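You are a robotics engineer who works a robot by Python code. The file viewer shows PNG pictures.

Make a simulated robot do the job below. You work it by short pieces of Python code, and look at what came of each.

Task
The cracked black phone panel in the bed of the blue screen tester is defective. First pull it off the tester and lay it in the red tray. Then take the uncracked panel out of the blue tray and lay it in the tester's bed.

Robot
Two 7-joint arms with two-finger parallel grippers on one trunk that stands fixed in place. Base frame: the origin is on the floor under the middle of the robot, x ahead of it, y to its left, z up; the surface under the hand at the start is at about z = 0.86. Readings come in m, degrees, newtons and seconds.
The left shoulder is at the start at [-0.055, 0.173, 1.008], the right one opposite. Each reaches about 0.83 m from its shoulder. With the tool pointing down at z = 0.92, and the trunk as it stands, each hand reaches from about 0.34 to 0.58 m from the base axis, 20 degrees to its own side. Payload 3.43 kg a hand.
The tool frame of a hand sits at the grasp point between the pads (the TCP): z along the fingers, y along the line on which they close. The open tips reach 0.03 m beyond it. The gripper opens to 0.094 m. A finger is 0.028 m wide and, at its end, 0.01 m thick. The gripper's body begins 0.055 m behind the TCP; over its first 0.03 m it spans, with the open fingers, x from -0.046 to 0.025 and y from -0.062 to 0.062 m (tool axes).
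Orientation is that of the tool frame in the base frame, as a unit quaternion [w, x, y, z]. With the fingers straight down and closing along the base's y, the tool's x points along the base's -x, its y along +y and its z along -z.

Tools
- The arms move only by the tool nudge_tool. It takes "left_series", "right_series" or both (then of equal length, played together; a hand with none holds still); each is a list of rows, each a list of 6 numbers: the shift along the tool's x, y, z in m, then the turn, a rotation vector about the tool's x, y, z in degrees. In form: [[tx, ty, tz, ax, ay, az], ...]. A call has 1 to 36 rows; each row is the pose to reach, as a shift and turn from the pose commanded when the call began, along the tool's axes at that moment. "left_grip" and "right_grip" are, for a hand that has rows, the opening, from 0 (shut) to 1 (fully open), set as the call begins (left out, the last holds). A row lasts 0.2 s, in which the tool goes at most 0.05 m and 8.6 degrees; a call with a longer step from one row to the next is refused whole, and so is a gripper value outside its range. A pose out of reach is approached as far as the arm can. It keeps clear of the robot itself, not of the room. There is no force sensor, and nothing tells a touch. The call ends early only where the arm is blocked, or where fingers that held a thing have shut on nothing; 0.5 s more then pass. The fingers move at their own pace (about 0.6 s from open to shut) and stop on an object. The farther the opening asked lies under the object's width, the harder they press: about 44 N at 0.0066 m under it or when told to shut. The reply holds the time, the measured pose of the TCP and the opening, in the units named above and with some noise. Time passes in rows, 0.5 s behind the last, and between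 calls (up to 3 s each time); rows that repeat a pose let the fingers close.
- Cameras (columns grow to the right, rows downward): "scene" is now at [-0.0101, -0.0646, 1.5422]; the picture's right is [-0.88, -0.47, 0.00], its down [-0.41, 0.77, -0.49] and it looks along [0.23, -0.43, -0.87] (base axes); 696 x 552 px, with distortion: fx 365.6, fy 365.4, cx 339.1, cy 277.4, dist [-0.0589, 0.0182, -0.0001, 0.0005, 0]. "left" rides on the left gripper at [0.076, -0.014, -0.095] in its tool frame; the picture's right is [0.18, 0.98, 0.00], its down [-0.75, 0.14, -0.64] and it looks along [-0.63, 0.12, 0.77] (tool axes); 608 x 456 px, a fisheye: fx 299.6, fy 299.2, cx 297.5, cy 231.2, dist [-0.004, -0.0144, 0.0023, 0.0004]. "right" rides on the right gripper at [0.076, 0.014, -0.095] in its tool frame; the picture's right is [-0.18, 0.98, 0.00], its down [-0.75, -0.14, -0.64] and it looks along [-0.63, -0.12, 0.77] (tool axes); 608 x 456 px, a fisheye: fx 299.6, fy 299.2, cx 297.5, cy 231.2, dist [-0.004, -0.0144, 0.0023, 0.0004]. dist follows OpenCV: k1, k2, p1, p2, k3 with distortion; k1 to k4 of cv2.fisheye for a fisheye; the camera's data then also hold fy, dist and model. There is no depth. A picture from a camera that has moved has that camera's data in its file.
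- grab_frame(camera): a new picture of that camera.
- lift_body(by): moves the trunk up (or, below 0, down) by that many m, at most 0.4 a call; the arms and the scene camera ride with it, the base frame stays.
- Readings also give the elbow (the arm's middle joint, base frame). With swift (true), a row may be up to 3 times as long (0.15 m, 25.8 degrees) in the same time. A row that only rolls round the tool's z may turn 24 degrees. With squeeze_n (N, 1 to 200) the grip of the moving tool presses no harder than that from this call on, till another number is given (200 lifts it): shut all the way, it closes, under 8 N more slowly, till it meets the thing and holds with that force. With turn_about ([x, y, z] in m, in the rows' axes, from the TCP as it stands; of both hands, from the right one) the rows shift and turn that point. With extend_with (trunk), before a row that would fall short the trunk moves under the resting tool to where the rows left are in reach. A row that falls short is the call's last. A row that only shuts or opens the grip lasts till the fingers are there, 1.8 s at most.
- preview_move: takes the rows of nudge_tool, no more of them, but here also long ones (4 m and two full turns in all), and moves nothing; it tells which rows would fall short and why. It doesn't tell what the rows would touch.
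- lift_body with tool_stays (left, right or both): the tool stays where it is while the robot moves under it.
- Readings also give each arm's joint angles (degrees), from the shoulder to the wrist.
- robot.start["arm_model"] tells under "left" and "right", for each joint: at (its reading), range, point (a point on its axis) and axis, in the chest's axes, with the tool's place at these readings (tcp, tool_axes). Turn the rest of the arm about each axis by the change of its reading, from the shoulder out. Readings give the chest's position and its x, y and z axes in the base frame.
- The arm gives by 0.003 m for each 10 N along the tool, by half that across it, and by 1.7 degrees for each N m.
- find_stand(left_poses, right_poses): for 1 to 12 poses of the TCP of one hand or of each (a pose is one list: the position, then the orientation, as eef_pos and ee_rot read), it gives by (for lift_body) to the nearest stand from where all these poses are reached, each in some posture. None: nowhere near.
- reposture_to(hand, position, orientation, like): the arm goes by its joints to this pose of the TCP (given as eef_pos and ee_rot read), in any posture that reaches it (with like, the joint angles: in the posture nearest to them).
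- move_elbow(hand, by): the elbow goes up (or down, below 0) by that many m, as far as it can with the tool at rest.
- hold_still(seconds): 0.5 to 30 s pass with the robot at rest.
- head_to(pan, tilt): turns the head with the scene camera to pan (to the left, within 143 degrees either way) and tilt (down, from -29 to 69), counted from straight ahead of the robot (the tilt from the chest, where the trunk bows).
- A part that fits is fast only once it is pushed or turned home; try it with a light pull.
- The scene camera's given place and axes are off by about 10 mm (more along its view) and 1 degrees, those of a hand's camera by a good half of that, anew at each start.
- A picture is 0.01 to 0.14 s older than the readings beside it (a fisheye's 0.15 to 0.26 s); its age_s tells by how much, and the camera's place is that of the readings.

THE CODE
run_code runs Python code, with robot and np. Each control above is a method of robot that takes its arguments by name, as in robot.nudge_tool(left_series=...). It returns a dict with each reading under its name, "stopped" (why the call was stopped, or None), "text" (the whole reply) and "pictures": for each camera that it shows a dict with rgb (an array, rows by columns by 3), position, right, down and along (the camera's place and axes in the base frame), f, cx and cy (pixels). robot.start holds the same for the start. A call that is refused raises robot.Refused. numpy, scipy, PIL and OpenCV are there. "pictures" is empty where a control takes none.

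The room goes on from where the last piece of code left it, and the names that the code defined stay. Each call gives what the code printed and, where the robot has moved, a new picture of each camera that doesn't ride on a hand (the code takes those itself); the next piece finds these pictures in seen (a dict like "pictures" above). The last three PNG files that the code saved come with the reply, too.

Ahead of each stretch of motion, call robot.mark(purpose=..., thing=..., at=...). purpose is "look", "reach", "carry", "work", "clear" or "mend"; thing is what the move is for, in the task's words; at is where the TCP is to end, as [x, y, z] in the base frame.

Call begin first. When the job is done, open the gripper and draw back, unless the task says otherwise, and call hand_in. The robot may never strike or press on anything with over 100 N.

Request:
begin()

```text
The code runs in /workdir/runs/start0.
t: 0.0
left_eef_pos: [0.2958, -0.0211, 1.1653]
left_ee_rot: [0.0, 0.0, 1.0, 0.0]
left_grip_width: 0.0941
left_joint angles: [-53.9, 19.6, -9.4, 72.9, -16.7, 96.0, 42.8]
left_elbow: [0.074, 0.1715, 1.3061]
right_eef_pos: [0.3128, -0.3793, 1.0986]
right_ee_rot: [0.0, 0.0, 1.0, 0.0]
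right_grip_width: 0.094
right_joint angles: [9.3, 1.0, -3.9, 82.1, -17.4, 84.3, -14.8]
right_elbow: [0.0257, -0.2923, 1.2997]
trunk travel left (down, up): [-0.285, 0.051]
chest position: [-0.0842, 0.0008, 1.0127]
chest axes: [[0.9903, 0.0002, -0.1388], [-0.0002, 1.0, 0.0], [0.1388, 0.0, 0.9903]]
head pan, tilt: [-62.2, 60.9]
at 0 s; pictures: scene
```

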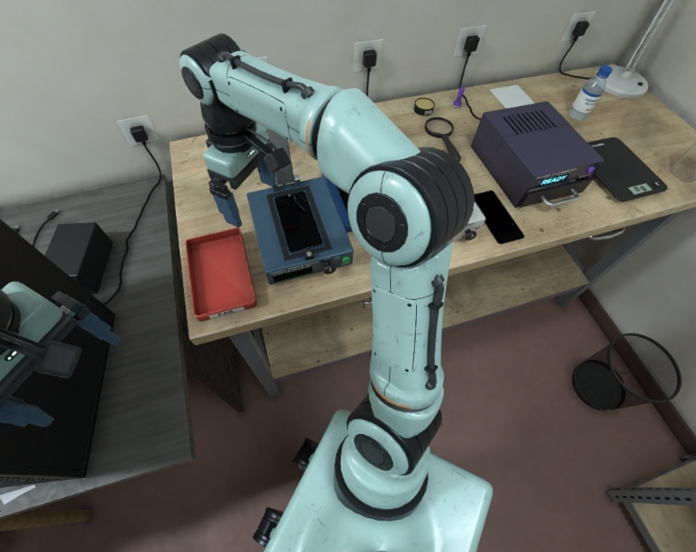

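```python
from PIL import Image
import cv2
print(robot.start.keys())
print(robot.start['arm_model'])
for c in ['scene','right','left']:
    r=robot.grab_frame(camera=c)
    p=r['pictures'][c]
    print(c,{k:v for k,v in p.items() if k!='rgb'})
    globals()['p0_'+c]=p
    im=Image.fromarray(p['rgb']); im=im.resize((im.width*2,im.height*2),Image.LANCZOS); im.save(c+'.png')
print(r['text'])
```

```text
dict_keys(['stopped', 'text', 't', 'left_eef_pos', 'left_ee_rot', 'left_grip_width', 'left_joint angles', 'left_elbow', 'right_eef_pos', 'right_ee_rot', 'right_grip_width', 'right_joint angles', 'right_elbow', 'trunk travel left (down, up)', 'chest position', 'chest axes', 'head pan, tilt', 'pictures', 'arm_model'])
{'left': {'at': [-53.87, 19.63, -9.44, 72.88, -16.74, 95.99, 42.79], 'range': [[-129.0, 129.0], [-84.0, 118.0], [-147.0, 147.0], [2.0, 147.0], [-164.0, 164.0], [-115.0, 115.0], [-172.0, 172.0]], 'point': [[0.03, 0.1192, -0.1485], [0.03, 0.1734, 0.0], [0.0492, 0.18, 0.0946], [0.118, 0.1696, 0.3122], [0.1851, 0.1152, 0.3657], [0.3284, -0.0215, 0.4071], [0.3382, -0.0215, 0.3378]], 'axis': [[0.0, 0.3429, 0.9394], [0.8077, 0.5539, -0.2022], [-0.1981, -0.0681, -0.9778], [0.7057, 0.6824, -0.1905], [-0.7084, 0.6755, -0.2047], [0.6726, 0.734, 0.0942], [-0.1387, 0.0001, 0.9903]], 'slides': [False, False, False, False, False, False, False], 'tcp': [0.3569, -0.0215, 0.2041], 'tool_axes': [[-0.9903, -0.0001, -0.1387], [-0.0001, 1.0, -0.0001], [0.1387, -0.0001, -0.9903]]}, 'right': {'at': [9.28, 1.03, -3.93, 82.06, -17.4, 84.29, -14.82], 'range': [[-129.0, 129.0], [-84.0, 118.0], [-147.0, 147.0], [2.0, 147.0], [-164.0, 164.0], [-115.0, 115.0], [-172.0, 172.0]], 'point': [[0.03, -0.1192, -0.1485], [0.03, -0.1734, 0.0], [0.0317, -0.2069, 0.0908], [0.0703, -0.2923, 0.2991], [0.1582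, -0.3276, 0.3359], [0.3537, -0.3791, 0.3431], [0.3635, -0.379, 0.2738]], 'axis': [[0.0, 0.3429, -0.9394], [0.1613, 0.9271, 0.3384], [0.0178, -0.3456, 0.9382], [0.2286, 0.9149, 0.3327], [0.9665, -0.2543, 0.0353], [0.2531, 0.9668, 0.0357], [0.1391, 0.0002, -0.9903]], 'slides': [False, False, False, False, False, False, False], 'tcp': [0.3823, -0.379, 0.1401], 'tool_axes': [[-0.9903, -0.0002, -0.1391], [-0.0002, 1.0, 0.0001], [0.1391, 0.0002, -0.9903]]}}
scene {'position': array([-0.0101, -0.0646,  1.5422]), 'right': array([-0.8843, -0.467 ,  0.    ]), 'down': array([-0.4079,  0.7724, -0.4869]), 'along': array([ 0.2274, -0.4306, -0.8735]), 'f': 365.6, 'cx': 339.1, 'cy': 277.4, 'fy': 365.4, 'dist': array([-0.0589,  0.0182, -0.0001,  0.0005,  0.    ]), 'model': 'radial', 'age_s': 0.046}
right {'position': array([ 0.2364, -0.3652,  1.1931]), 'right': array([ 0.1857,  0.9826, -0.0017]), 'down': array([ 0.7538, -0.1414,  0.6417]), 'along': array([ 0.6304, -0.1204, -0.7669]), 'f': 299.6, 'cx': 297.5, 'cy': 231.2, 'fy': 299.2, 'dist': array([-0.004 , -0.0144,  0.0023,  0.0004]), 'model': 'fisheye', 'age_s': 0.256}
left {'position': array([ 0.2199, -0.0366,  1.2607]), 'right': array([-0.1854,  0.9826, -0.0011]), 'down': array([0.7531, 0.1429, 0.6422]), 'along': array([ 0.6312,  0.1183, -0.7666]), 'f': 299.6, 'cx': 297.5, 'cy': 231.2, 'fy': 299.2, 'dist': array([-0.004 , -0.0144,  0.0023,  0.0004]), 'model': 'fisheye', 'age_s': 0.214}
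taken
at 0 s; pictures: scene.png, right.png, left.png
```

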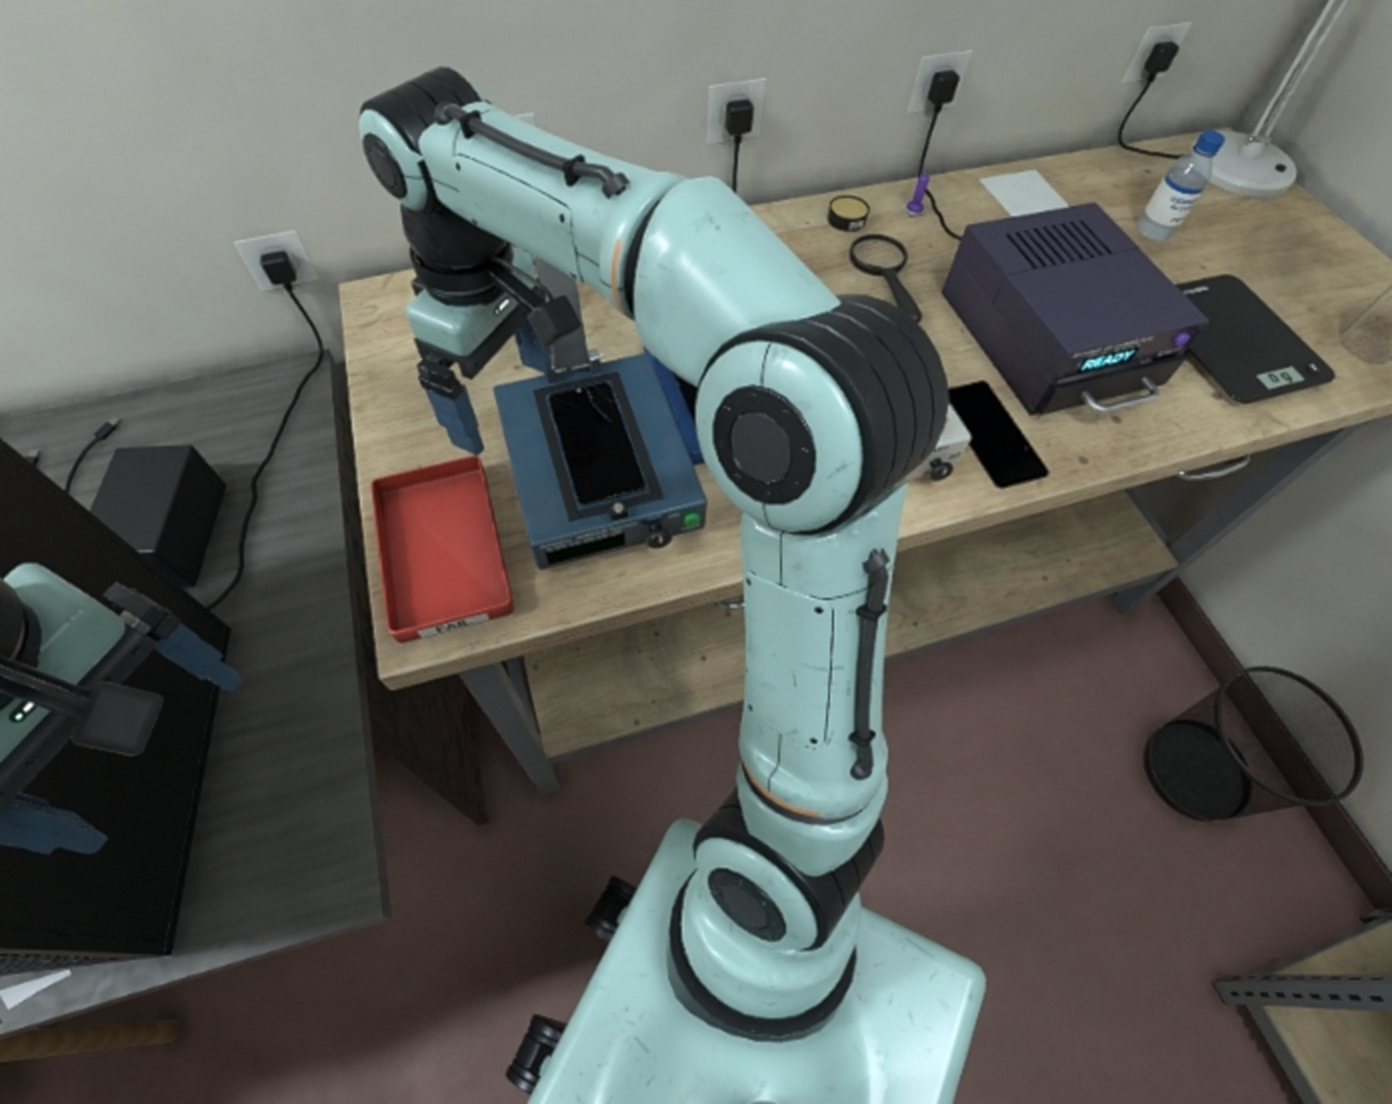

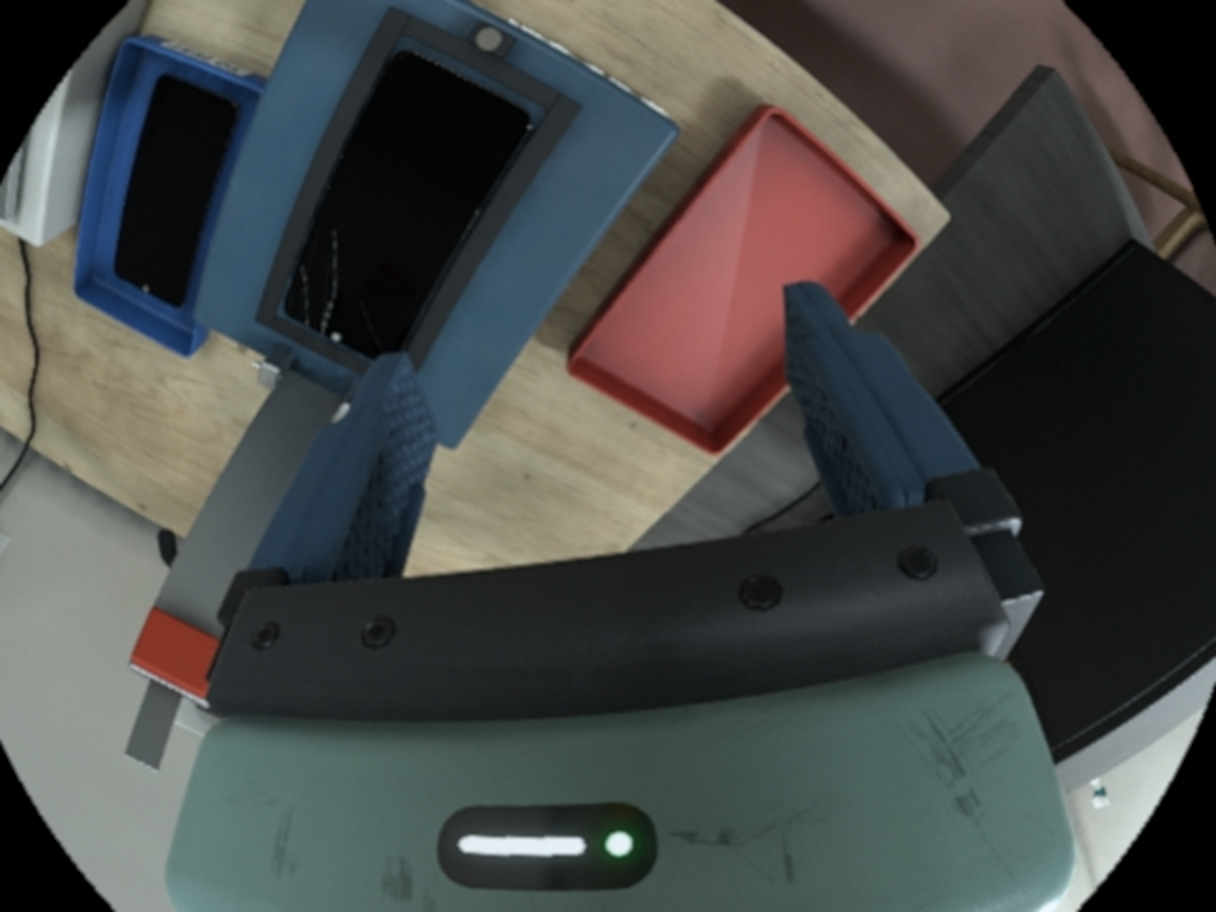

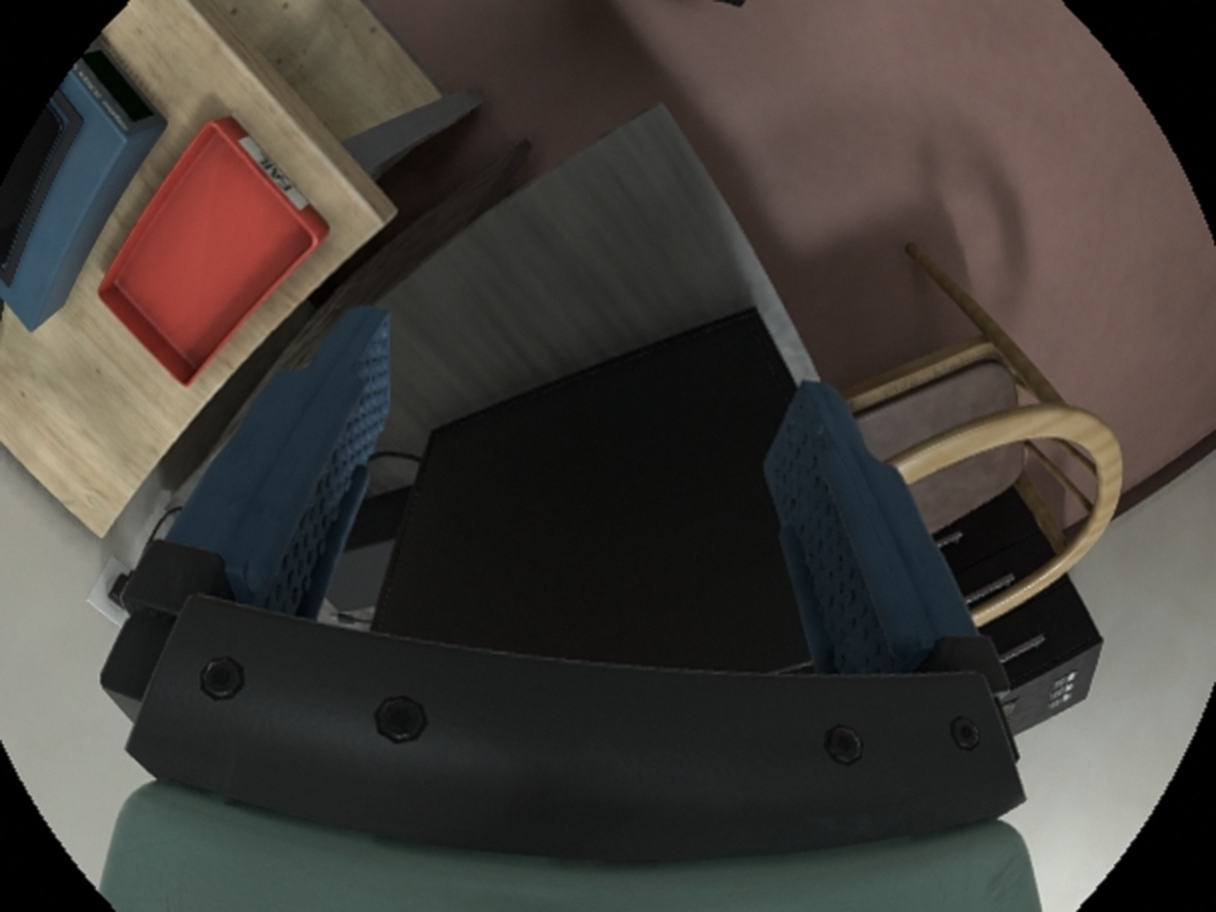

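```python
from scipy.spatial.transform import Rotation as Rot
def grab(c,n=8):
    ps=[robot.grab_frame(camera=c)['pictures'][c] for i in range(n)]
    p=dict(ps[-1]); p['rgb']=np.mean([q['rgb'].astype(float) for q in ps],0)
    for k in ['position','right','down','along']:
        p[k]=np.mean([q[k] for q in ps],0)
    return p
def crop(p,box,s,name,g=1.0):
    a=np.clip(255*(np.asarray(p['rgb'],float)/255)**g,0,255).astype(np.uint8)
    im=Image.fromarray(a).crop(box); im=im.resize((int(im.width*s),int(im.height*s)),Image.BICUBIC); im.save(name)
def KK(p): return np.array([[p['f'],0,p['cx']],[0,p['fy'],p['cy']],[0,0,1.]])
def RR(p):
    M=np.array([p['right'],p['down'],p['along']]).T
    u,s,vt=np.linalg.svd(M); return u@vt
def ray(p,uv):
    uv=np.array(uv,float).reshape(-1,1,2)
    if p['model']=='fisheye': n=cv2.fisheye.undistortPoints(uv,KK(p),np.array(p['dist'],float))
    else: n=cv2.undistortPoints(uv,KK(p),np.array(p['dist'],float))
    n=np.c_[n.reshape(-1,2),np.ones(len(uv))]; d=n@RR(p).T
    return d/np.linalg.norm(d,axis=1,keepdims=True)
def onz(p,uv,z):
    d=ray(p,uv); o=np.array(p['position']); return o+d*((z-o[2])/d[:,2])[:,None]
def proj(p,X):
    X=(np.array(X,float).reshape(-1,3)-p['position'])@RR(p)
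    if p['model']=='fisheye':
        r=np.hypot(X[:,0],X[:,1]); th=np.arctan2(r,X[:,2]); k=p['dist']
        td=th*(1+k[0]*th**2+k[1]*th**4+k[2]*th**6+k[3]*th**8); s=td/np.maximum(r,1e-9)
        return np.c_[p['f']*X[:,0]*s+p['cx'],p['fy']*X[:,1]*s+p['cy']]
    x=X[:,0]/X[:,2]; y=X[:,1]/X[:,2]; r2=x*x+y*y; k1,k2,p1,p2,k3=p['dist']
    q=1+k1*r2+k2*r2**2+k3*r2**3
    return np.c_[p['f']*(x*q+2*p1*x*y+p2*(r2+2*x*x))+p['cx'],p['fy']*(y*q+p1*(r2+2*y*y)+2*p2*x*y)+p['cy']]
def tri(obs):
    A=np.zeros((3,3));b=np.zeros(3)
    for p,uv in obs:
        d=ray(p,uv)[0];M=np.eye(3)-np.outer(d,d);A+=M;b+=M@p['position']
    X=np.linalg.solve(A,b)
    return X,[np.round(proj(p,X)[0]-uv,1) for p,uv in obs]
np.set_printoptions(precision=4,suppress=True)
S0=grab('scene');R0=grab('right');L0=grab('left')
crop(S0,(170,120,390,340),5,'a.png',0.7)
crop(R0,(20,0,350,240),4,'b.png',0.7)
crop(L0,(0,0,220,220),5,'c.png',0.7)
```

```text
at 0 s; pictures: a.png, b.png, c.png
```

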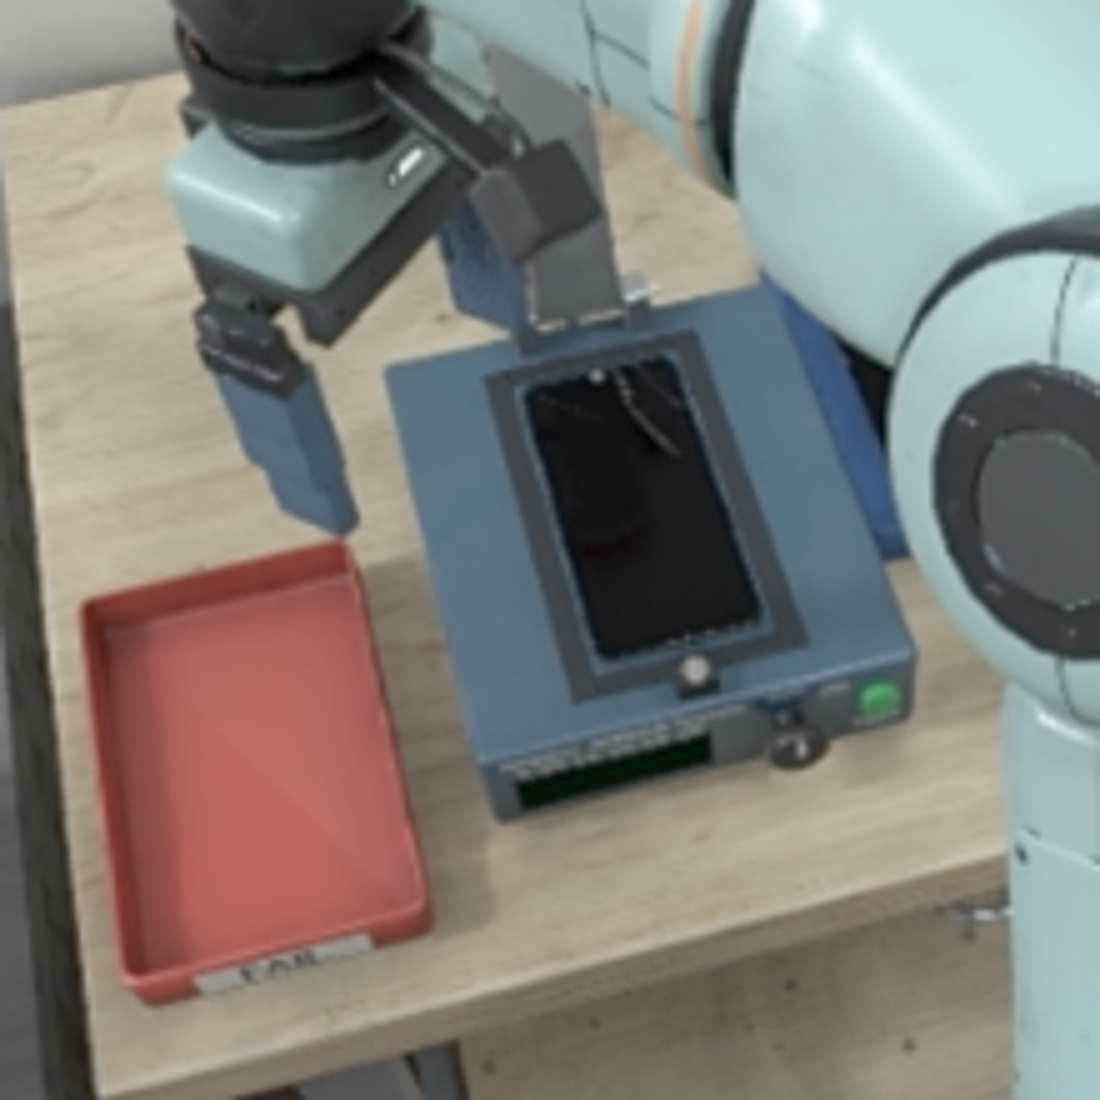

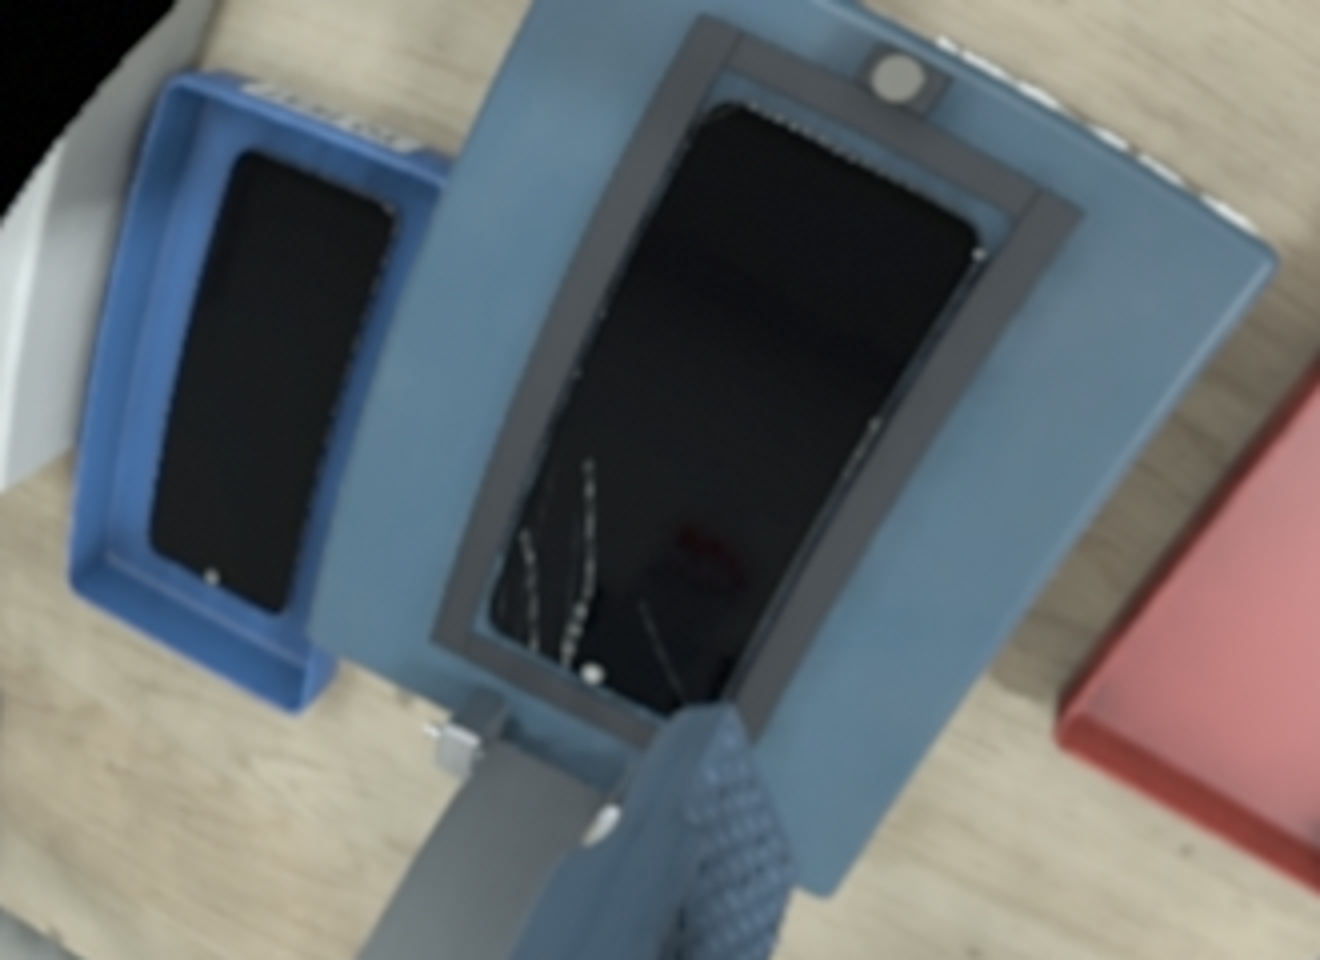

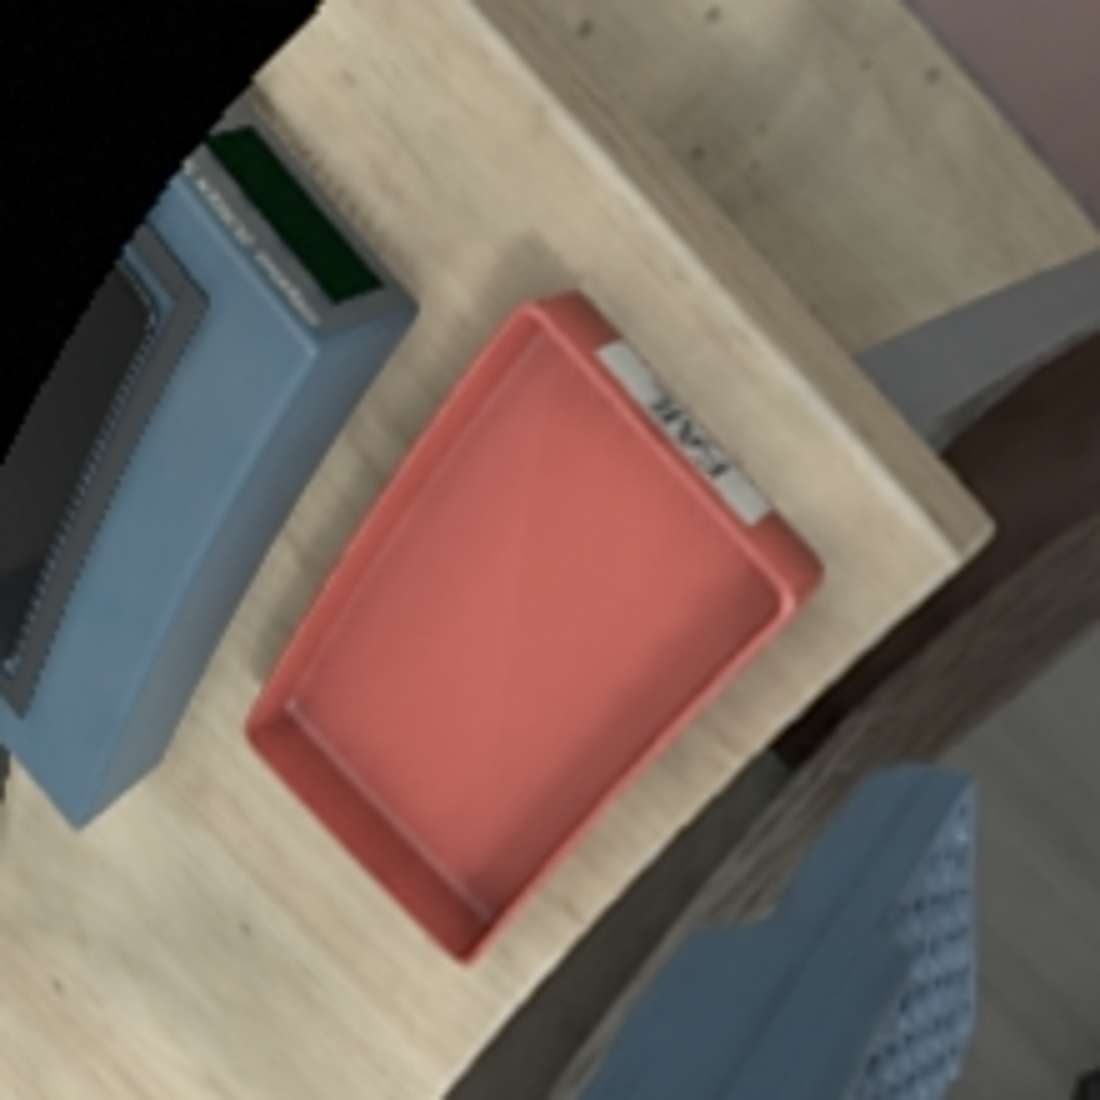

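```python
def cv(o,s): return lambda x,y: np.array([o[0]+(x+.5)/s-.5,o[1]+(y+.5)/s-.5])
a=cv((170,120),5);b=cv((20,0),4);c=cv((0,0),5);r2=cv((0,0),2)
F={'T_fl':dict(S=a(481,765),R=b(1277,258),L=c(318,348)),
'T_bl':dict(S=a(386,370),R=b(826,897),L=c(77,830)),
'F_fl':dict(S=a(575,700),R=b(1083,212),L=c(208,298)),
'F_fr':dict(S=a(808,641),R=b(700,14)),
'F_br':dict(S=a(694,330),R=b(430,640)),
'F_bl':dict(S=a(484,378),L=c(22,716)),
'mag':dict(S=a(695,669),R=b(898,78)),
'dot':dict(S=a(598,376),R=b(592,673)),
'R_br':dict(S=a(346,540),R=b(1057,738),L=c(246,733)),
'R_bl':dict(S=a(81,605),R=r2(715,453),L=c(466,965)),
'R_fr':dict(S=a(428,905),R=r2(768,104),L=c(530,303)),
'R_fl':dict(S=a(127,980),R=r2(917,241),L=c(792,606)),
'speck':dict(S=a(443,319),R=b(1187,851),L=c(245,928)),
'tab':dict(S=a(101,1095),R=r2(950,216),L=c(960,560))}
C={'S':S0,'R':R0,'L':L0}
for k,v in F.items():
    print(k,*tri([(C[n],u) for n,u in v.items()]))
crop(R0,(30,150,230,400),4,'b.png',0.7)
```

```text
T_fl [ 0.2809 -0.3284  0.9242] [array([ 5.3, -6.1]), array([10.2,  1.4]), array([ 5.7, -0.4])]
T_bl [ 0.4231 -0.4688  0.9418] [array([ 3.8, -5.7]), array([10.4,  1.9]), array([ 2.6, -3.1])]
F_fl [ 0.2612 -0.367   0.9327] [array([ 4.8, -6.1]), array([11.1, -1. ]), array([4.6, 0.3])]
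F_fr [ 0.197  -0.4398  0.913 ] [array([ 4.1, -3.1]), array([11.5,  1.7])]
F_br [ 0.3121 -0.5396  0.9502] [array([ 1.8, -4.3]), array([ 9. , -4.6])]
F_bl [ 0.3656 -0.4491  0.972 ] [array([-1.4, -1.5]), array([ 0.8, -2.7])]
mag [ 0.2279 -0.4015  0.9173] [array([ 4.5, -2. ]), array([10.4,  4.3])]
dot [ 0.361  -0.5351  0.8945] [array([ 3.6, -2.5]), array([8.4, 0.9])]
R_br [ 0.4084 -0.4043  0.9025] [array([ 4.3, -5.4]), array([8.3, 1.7]), array([ 3.9, -1.8])]
R_bl [ 0.497  -0.3265  0.8926] [array([ 5. , -5.4]), array([5.9, 3.5]), array([ 5.7, -2.3])]
R_fr [ 0.2797 -0.2783  0.8874] [array([ 5.8, -5.4]), array([8. , 3.3]), array([ 6.1, -0.4])]
R_fl [ 0.3662 -0.1936  0.886 ] [array([ 5.9, -4.5]), array([4.7, 5.3]), array([ 7. , -1.4])]
speck [ 0.4051 -0.3977  0.9802] [array([-24.5,  17.9]), array([-19.1,  13.5]), array([-22.8, -18.3])]
tab [ 0.3607 -0.1539  0.8562] [array([ 5.9, -4.2]), array([3.6, 4.4]), array([ 6.6, -0.4])]
at 0 s; pictures: b.png
```

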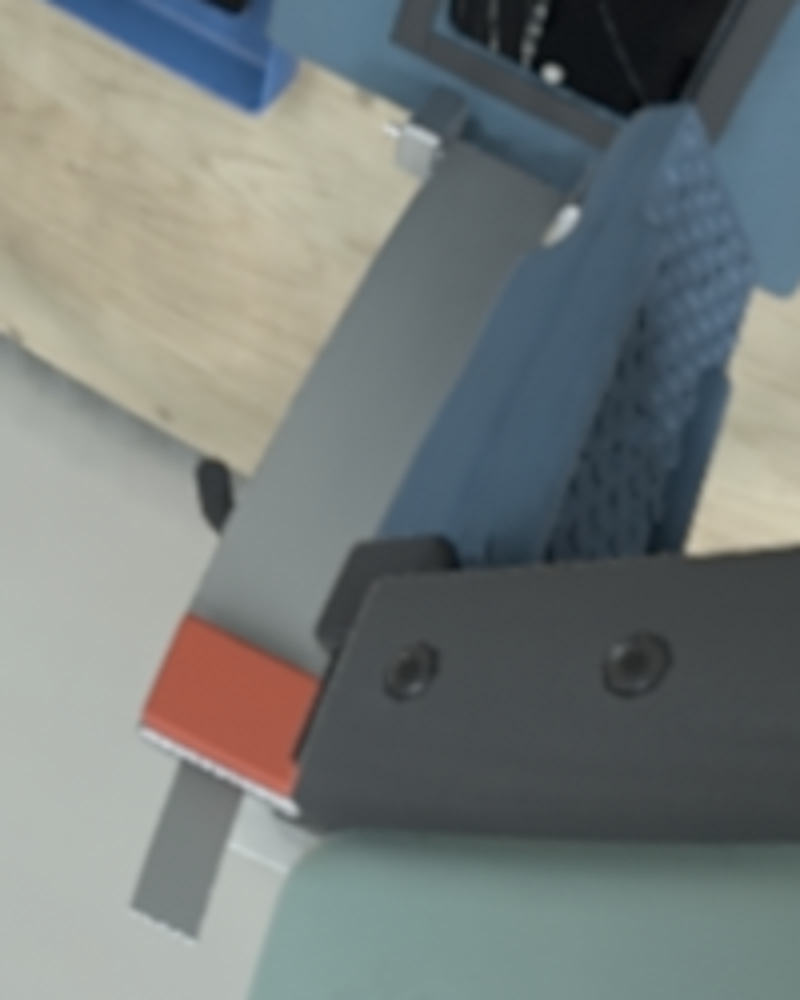

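```python
crop(R0,(100,120,540,370),3,'a.png',0.6)
crop(L0,(40,130,530,400),3,'b.png',0.6)
crop(S0,(0,270,150,450),6,'c.png',0.6)
```

```text
at 0 s; pictures: a.png, b.png, c.png
```

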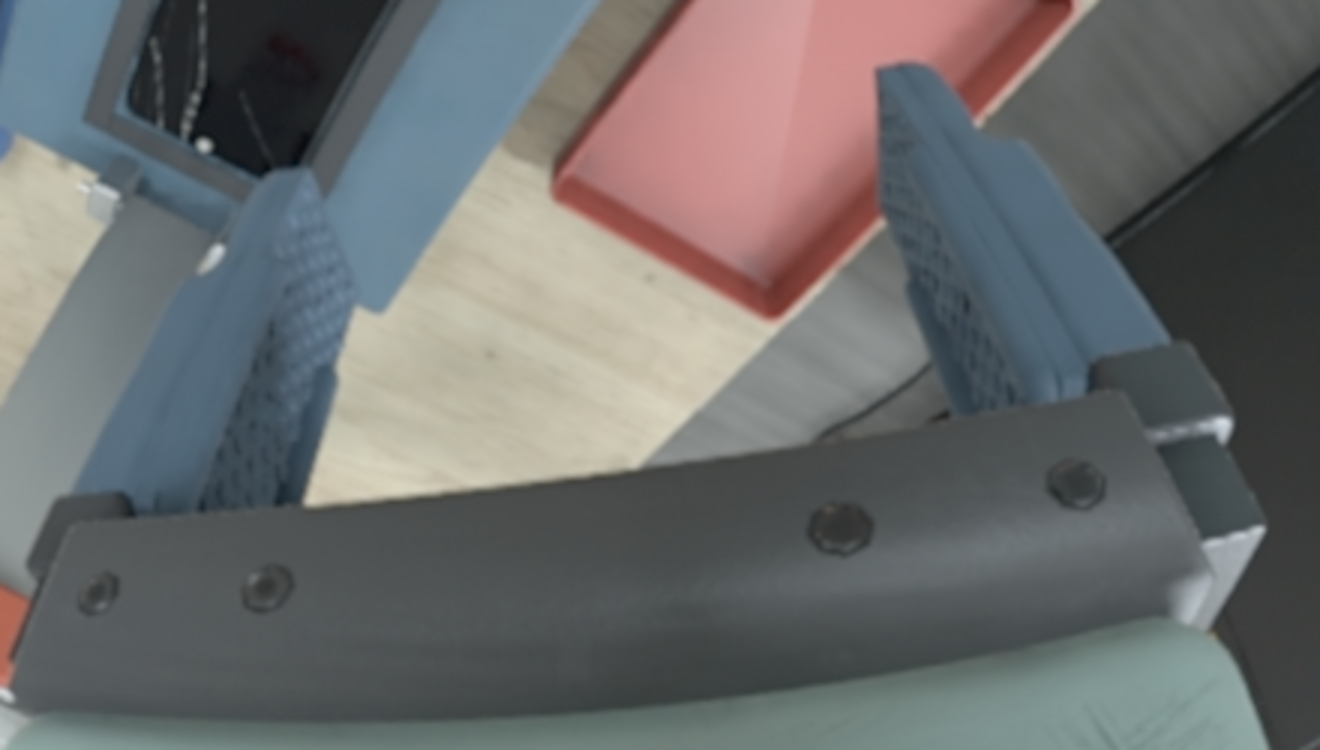

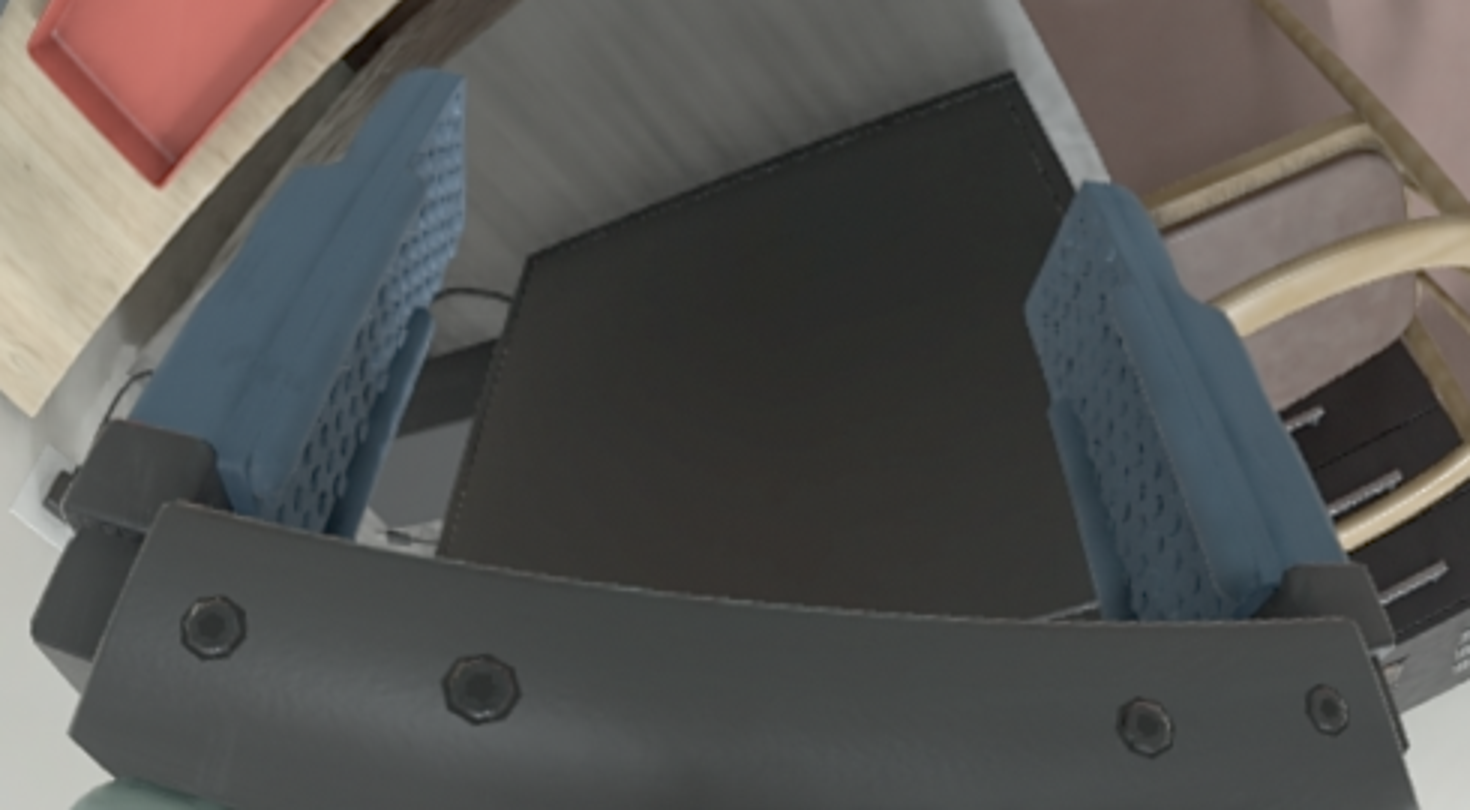

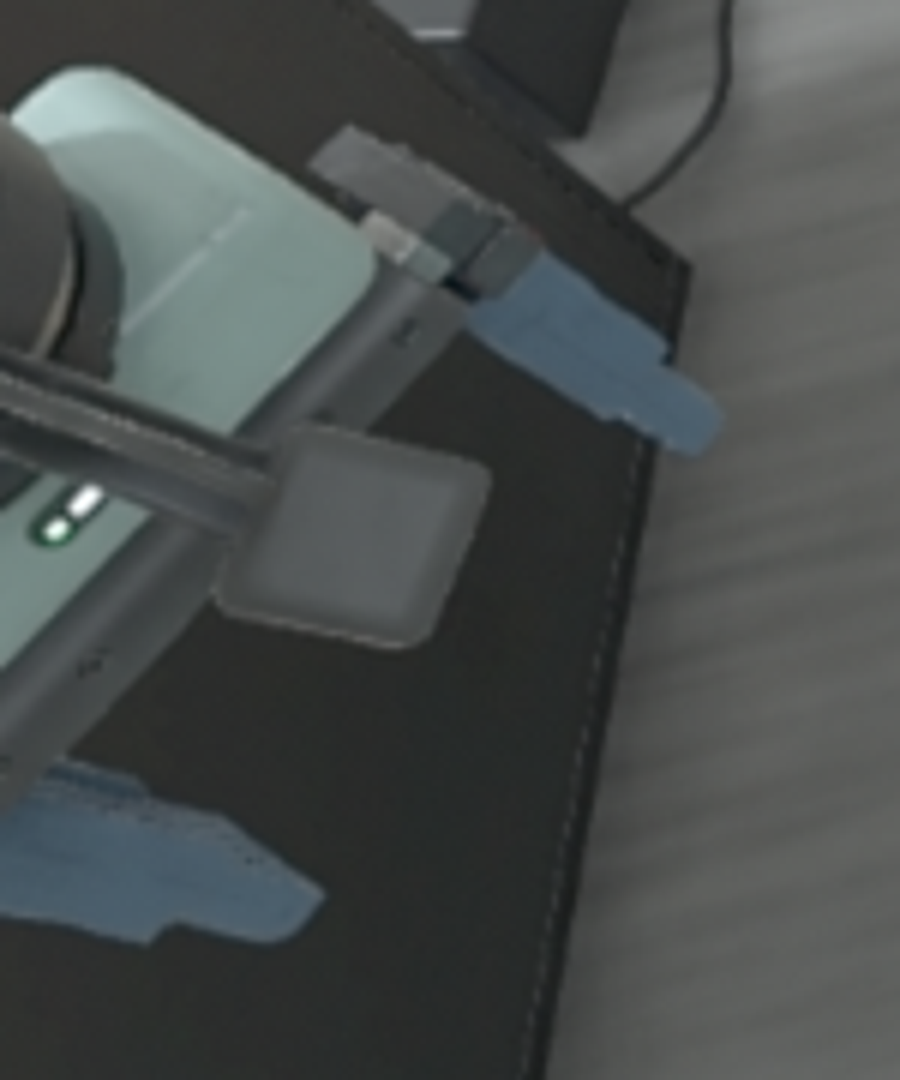

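```python
from scipy.optimize import least_squares
def q2R(q): return Rot.from_quat([q[1],q[2],q[3],q[0]]).as_matrix()
st=robot.start
def tool(r,h): return np.array(r[h+'_eef_pos'],float),q2R(r[h+'_ee_rot'])
S0['cam']='S';R0['cam']='R';L0['cam']='L'
R0['tool']=tool(st,'right');L0['tool']=tool(st,'left')
for p in (R0,L0):
    t,Rt=p['tool']; print(Rt.T@(p['position']-t)); print((Rt.T@RR(p)).T)
def corr(p,d):
    q=dict(p);R=RR(p);q['position']=p['position']+R@d[:3];R2=R@Rot.from_rotvec(d[3:]).as_matrix()
    q['right'],q['down'],q['along']=R2.T;return q
V={'S':S0,'R':R0,'L':L0}
ga=cv((100,120),3);gb=cv((40,130),3);gc=cv((0,270),6)
F['speck']['R']=ga(491,354)
G={'so':dict(R=(ga(97,593),ga(1077,483)),L=(gb(213,627),gb(1328,709))),
   'si':dict(R=(ga(267,587),ga(841,528)),L=(gb(481,688),gb(1146,727))),
   'bc':dict(R=(ga(72,523),ga(1121,391)),L=(gb(168,502),gb(1355,620))),
   'tip':dict(R=(ga(308,168),ga(877,69)),L=(gb(464,76),gb(1083,183)))}
GS=[('S',L0['tool'],'tip',1,gc(327,897)),('S',L0['tool'],'tip',-1,gc(697,458)),('S',R0['tool'],'tip',1,a(358,524)),
    ('S',L0['tool'],'so',-1,gc(405,331)),('S',L0['tool'],'si',1,gc(92,663))]
flat=[['T_fl','T_bl'],['F_fl','F_fr','F_br','F_bl'],['R_br','R_bl','R_fr','R_fl'],['speck','tab']]
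def BA(verbose=True):
    names=list(F);gn=list(G)
    X0=[tri([(V[n],u) for n,u in F[k].items()])[0] for k in names]
    g0={'so':[.025,.045,-.06],'si':[.025,.025,-.06],'bc':[.025,.05,-.055],'tip':[.012,.047,.03]}
    x0=np.r_[np.zeros(18),np.ravel([g0[k] for k in gn]),np.ravel(X0)]
    def un(x):
        D={k:x[6*i:6*i+6] for i,k in enumerate('SRL')}
        g=dict(zip(gn,x[18:18+3*len(gn)].reshape(-1,3)));X=dict(zip(names,x[18+3*len(gn):].reshape(-1,3)))
        return D,g,X
    def res(x,show=False):
        D,g,X=un(x);W={n:corr(p,D[p['cam']]) for n,p in V.items()};o=[]
        o+=[D['S']/[.008,.008,.012,.015,.015,.015],D['R']/([.004]*3+[.009]*3),D['L']/([.004]*3+[.009]*3)]
        for n in W:
            ks=[k for k in names if n in F[k]]
            if not ks: continue
            e=proj(W[n],[X[k] for k in ks])-np.array([F[k][n] for k in ks]);o.append(e.ravel()/.6)
            if show: print(n,{k:tuple(np.round(v,1).tolist()) for k,v in zip(ks,e)})
        for k in gn:
            for n,uv in G[k].items():
                t,Rt=V[n]['tool'];P=np.array([g[k]*[1,-1,1],g[k]])@Rt.T+t
                e=proj(W[n],P)-np.array(uv);o.append(e.ravel()/.6)
                if show: print(k,n,e.ravel().round(1))
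        for n,(t,Rt),k,s,uv in GS:
            e=proj(W[n],Rt@(g[k]*[1,s,1])+t)[0]-uv;o.append(e/1.2)
            if show: print('GS',k,e.round(1))
        o.append([(g['tip'][1]-.047)/.0004,(g['tip'][2]-.0297)/.001,(g['tip'][0]-.012)/.003])
        for f in flat:
            z=np.array([X[k][2] for k in f if k in X]);o.append((z-z.mean())/.0007)
        o.append([(X['speck'][2]-.86)/.004])
        return np.concatenate(o)
    s=least_squares(res,x0,loss='soft_l1',x_scale=.01)
    if verbose: res(s.x,True)
    D,g,X=un(s.x); sd=np.sqrt(np.diag(np.linalg.inv(s.jac.T@s.jac)));Ds,gs,Xs=un(sd)
    for k in D: print(k,D[k][:3],np.degrees(D[k][3:]),Ds[k])
    print(g)
    for k in X: print(k,X[k],Xs[k])
    return D,g,X
D,g,X=BA()
```

```text
[ 0.0764  0.0141 -0.0945]
[[-0.1857  0.9826  0.0017]
 [-0.7538 -0.1414 -0.6417]
 [-0.6303 -0.1204  0.7669]]
[ 0.0759 -0.0155 -0.0954]
[[ 0.1855  0.9827  0.0011]
 [-0.7531  0.1429 -0.6422]
 [-0.6312  0.1183  0.7666]]
S {'T_fl': (0.0, -0.2), 'T_bl': (0.1, -0.7), 'F_fl': (-0.2, 0.3), 'F_fr': (0.1, 0.2), 'F_br': (0.2, -0.3), 'F_bl': (0.0, 0.0), 'mag': (-0.1, 0.0), 'dot': (0.2, -0.1), 'R_br': (-0.3, 0.3), 'R_bl': (0.3, -0.3), 'R_fr': (0.1, -0.1), 'R_fl': (0.2, 0.2), 'speck': (-36.9, 20.0), 'tab': (0.0, 0.0)}
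R {'T_fl': (0.0, 0.0), 'T_bl': (0.2, 0.0), 'F_fl': (-0.1, -0.3), 'F_fr': (-0.0, 0.1), 'F_br': (0.2, -0.0), 'mag': (-0.0, -0.0), 'dot': (0.1, 0.0), 'R_br': (-0.4, -0.2), 'R_bl': (0.2, -0.0), 'R_fr': (0.4, 0.3), 'R_fl': (-0.2, 0.7), 'speck': (-0.6, -0.1), 'tab': (0.2, -0.1)}
L {'T_fl': (0.1, -0.0), 'T_bl': (0.1, -0.2), 'F_fl': (-0.1, 0.5), 'F_bl': (0.0, 0.0), 'R_br': (0.3, 0.3), 'R_bl': (0.1, 0.1), 'R_fr': (-0.6, -0.6), 'R_fl': (0.2, -0.4), 'speck': (-0.1, 0.1), 'tab': (-0.2, 0.2)}
so R [-0.  -0.2  0.1  0.2]
so L [ 0.  -0.1 -0.   0.2]
si R [ 0.   0.3  0.2 -0. ]
si L [ 0.2 -0.1  0.1 -0.1]
bc R [-0.1  0.4 -0.3 -0.5]
bc L [-0.3 -0.1 -0.3  0.2]
tip R [ 0.3  0.1 -0.2 -0.3]
tip L [ 0.   0.3  0.3 -0.2]
GS tip [-0.7 -0.7]
GS tip [-0.7 -0.1]
GS tip [ 0.3 -1. ]
GS so [0.2 0.6]
GS si [0.5 0.2]
S [ 0.0069 -0.0019 -0.0122] [ 1.0022  0.7097 -0.3541] [0.0043 0.0029 0.0024 0.0035 0.0054 0.0043]
R [ 0.0009  0.0065 -0.0032] [ 0.0417 -0.4492  0.3688] [0.0006 0.0021 0.0024 0.0056 0.0032 0.0019]
L [ 0.0008 -0.0032  0.0092] [ 0.2376  0.4081 -0.1715] [0.0005 0.0021 0.0023 0.0048 0.002  0.0015]
{'so': array([ 0.0231,  0.0392, -0.0643]), 'si': array([ 0.0228,  0.0216, -0.0642]), 'bc': array([ 0.0228,  0.0465, -0.056 ]), 'tip': array([0.0121, 0.0479, 0.0296])}
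T_fl [ 0.284  -0.3361  0.9148] [0.0029 0.0007 0.0025]
T_bl [ 0.4441 -0.4967  0.9148] [0.0035 0.0017 0.0026]
F_fl [ 0.2645 -0.3774  0.9199] [0.0029 0.0007 0.0025]
F_fr [ 0.1936 -0.4493  0.92  ] [0.0029 0.0009 0.0026]
F_br [ 0.3261 -0.5817  0.92  ] [0.003  0.002  0.0027]
F_bl [ 0.3963 -0.5086  0.92  ] [0.0034 0.0023 0.0026]
mag [ 0.2243 -0.4082  0.9316] [0.0029 0.0009 0.0036]
dot [ 0.3513 -0.5362  0.9183] [0.0051 0.0064 0.0102]
R_br [ 0.4211 -0.4198  0.8831] [0.0033 0.0014 0.0026]
R_bl [ 0.5061 -0.335   0.8828] [0.0036 0.0012 0.0026]
R_fr [ 0.2811 -0.2836  0.8825] [0.003  0.0008 0.0025]
R_fl [ 0.368  -0.1973  0.8831] [0.0032 0.0008 0.0025]
speck [ 0.5226 -0.4768  0.8566] [0.0039 0.0022 0.0028]
tab [ 0.3611 -0.1575  0.8563] [0.0032 0.0008 0.0027]
at 0 s; pictures: none, as the robot has not moved
```

```python
del F['speck']['S']
D,g,X=BA(False)
def W(p): return corr(p,D[p['cam']])
U=np.array([1,-1,0])/2**.5; Wd=np.array([1,1,0])/2**.5   # U: front->back, Wd: toward the red tray
O=np.array([.295,-.479,0])
def loc(P): P=np.array(P)-O; return np.stack([P@U,P@Wd,P[...,2]],-1)
def wor(u,w,z): return O+u*U+w*Wd+np.array([0,0,z])
def top(p,z,ur,wr,res,name,gam=.6,grid=.01):
    us=np.arange(ur[1],ur[0],-res);ws=np.arange(wr[1],wr[0],-res)
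    ww,uu=np.meshgrid(ws,us);P=O+uu[...,None]*U+ww[...,None]*Wd+[0,0,z]
    uv=proj(W(p),P.reshape(-1,3)).reshape(*ww.shape,2).astype(np.float32)
    im=cv2.remap(np.float32(p['rgb']),uv[...,0],uv[...,1],cv2.INTER_CUBIC)
    im=np.ascontiguousarray(np.clip(255*(np.clip(im,0,255)/255)**gam,0,255).astype(np.uint8))
    for k in range(-60,60):
        v=k*grid;x=int(round((wr[1]-v)/res));y=int(round((ur[1]-v)/res))
        cv2.line(im,(x,0),(x,10),(255,255,0));cv2.line(im,(0,y),(10,y),(255,255,0))
        if k%2==0:
            cv2.putText(im,str(int(round(v*1000))),(x-12,24),0,.4,(255,255,0));cv2.putText(im,str(int(round(v*1000))),(12,y+4),0,.4,(255,255,0))
    Image.fromarray(im).save(name)
for k in X: print(k,loc(X[k]))
top(R0,.923,(-.13,.14),(-.1,.1),.0003,'a.png')
top(R0,.868,(-.15,.15),(-.3,-.08),.0003,'b.png')
# lever edge points on the plane w = const
Rw=W(R0);lv=cv((30,150),4)
for nm,uv,w in [('hinge',lv(455,140),-.02),('red0',lv(188,615),-.02),('red1',lv(140,730),-.02),('tab',lv(165,925),0)]:
    d=ray(Rw,uv)[0];o=Rw['position'];s=(w-(o-O)@Wd)/(d@Wd);print(nm,loc(o+s*d))
def Rdown(yaw): return Rot.from_euler('z',yaw,degrees=True).as_matrix()@np.diag([-1,1,-1.])
def R2q(R): q=Rot.from_matrix(R).as_quat(); return [q[3],q[0],q[1],q[2]]
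poses=[list(wor(*v))+R2q(Rdown(-45)) for v in [(0,0,.95),(0,0,1.03),(-.05,.19,.895),(0,-.18,.895),(0,-.18,1.03)]]
print(robot.find_stand(right_poses=poses)['text'])
print(loc(st['right_eef_pos']))
```

```text
S [ 0.0059 -0.0006 -0.0117] [ 1.0903  0.7695 -0.2599] [0.0042 0.0029 0.0024 0.0035 0.0053 0.0042]
R [ 0.0008  0.0065 -0.0031] [ 0.0414 -0.4314  0.3661] [0.0006 0.0021 0.0023 0.0055 0.0032 0.0019]
L [ 0.0009 -0.0032  0.0093] [ 0.2386  0.4043 -0.1744] [0.0005 0.0021 0.0023 0.0048 0.0019 0.0015]
{'so': array([ 0.0231,  0.0392, -0.0643]), 'si': array([ 0.0229,  0.0216, -0.0642]), 'bc': array([ 0.0229,  0.0465, -0.056 ]), 'tip': array([0.0121, 0.0478, 0.0296])}
T_fl [ 0.284  -0.3361  0.9148] [0.0029 0.0007 0.0024]
T_bl [ 0.4441 -0.4966  0.9148] [0.0034 0.0017 0.0026]
F_fl [ 0.2646 -0.3774  0.9197] [0.0029 0.0007 0.0025]
F_fr [ 0.1936 -0.4493  0.9198] [0.0029 0.0009 0.0026]
F_br [ 0.3262 -0.5819  0.9198] [0.003  0.002  0.0026]
F_bl [ 0.3964 -0.509   0.9198] [0.0034 0.0023 0.0026]
mag [ 0.2243 -0.4082  0.9314] [0.0028 0.0009 0.0036]
dot [ 0.3514 -0.5364  0.918 ] [0.0051 0.0063 0.01  ]
R_br [ 0.4211 -0.4198  0.8832] [0.0033 0.0014 0.0026]
R_bl [ 0.506  -0.335   0.8829] [0.0036 0.0012 0.0025]
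R_fr [ 0.2811 -0.2836  0.8826] [0.003  0.0009 0.0025]
R_fl [ 0.368  -0.1974  0.8832] [0.0032 0.0008 0.0025]
speck [ 0.5226 -0.4758  0.8567] [0.0039 0.0019 0.0028]
tab [ 0.3611 -0.1576  0.8564] [0.0032 0.0009 0.0027]
T_fl [-0.1089  0.0933  0.9148]
T_bl [0.1179 0.0929 0.9148]
F_fl [-0.0933  0.0503  0.9197]
F_fr [-0.0927 -0.0507  0.9198]
F_br [ 0.0948 -0.0507  0.9198]
F_bl [0.0929 0.0504 0.9198]
mag [-0.1     0.0001  0.9314]
dot [ 0.0805 -0.0007  0.918 ]
R_br [0.0473 0.131  0.8832]
R_bl [0.0474 0.251  0.8829]
R_fr [-0.148   0.1284  0.8826]
R_fl [-0.1475  0.2508  0.8832]
speck [0.1587 0.1632 0.8567]
tab [-0.1805  0.274   0.8564]
hinge [ 0.1129 -0.02    0.9246]
red0 [ 0.1388 -0.02    1.0828]
red1 [ 0.1447 -0.02    1.1116]
tab [ 0.1515 -0.      1.1485]
by: 0.0
[-0.0579  0.0831  1.0986]
at 0 s; pictures: scene, a.png, b.png
```

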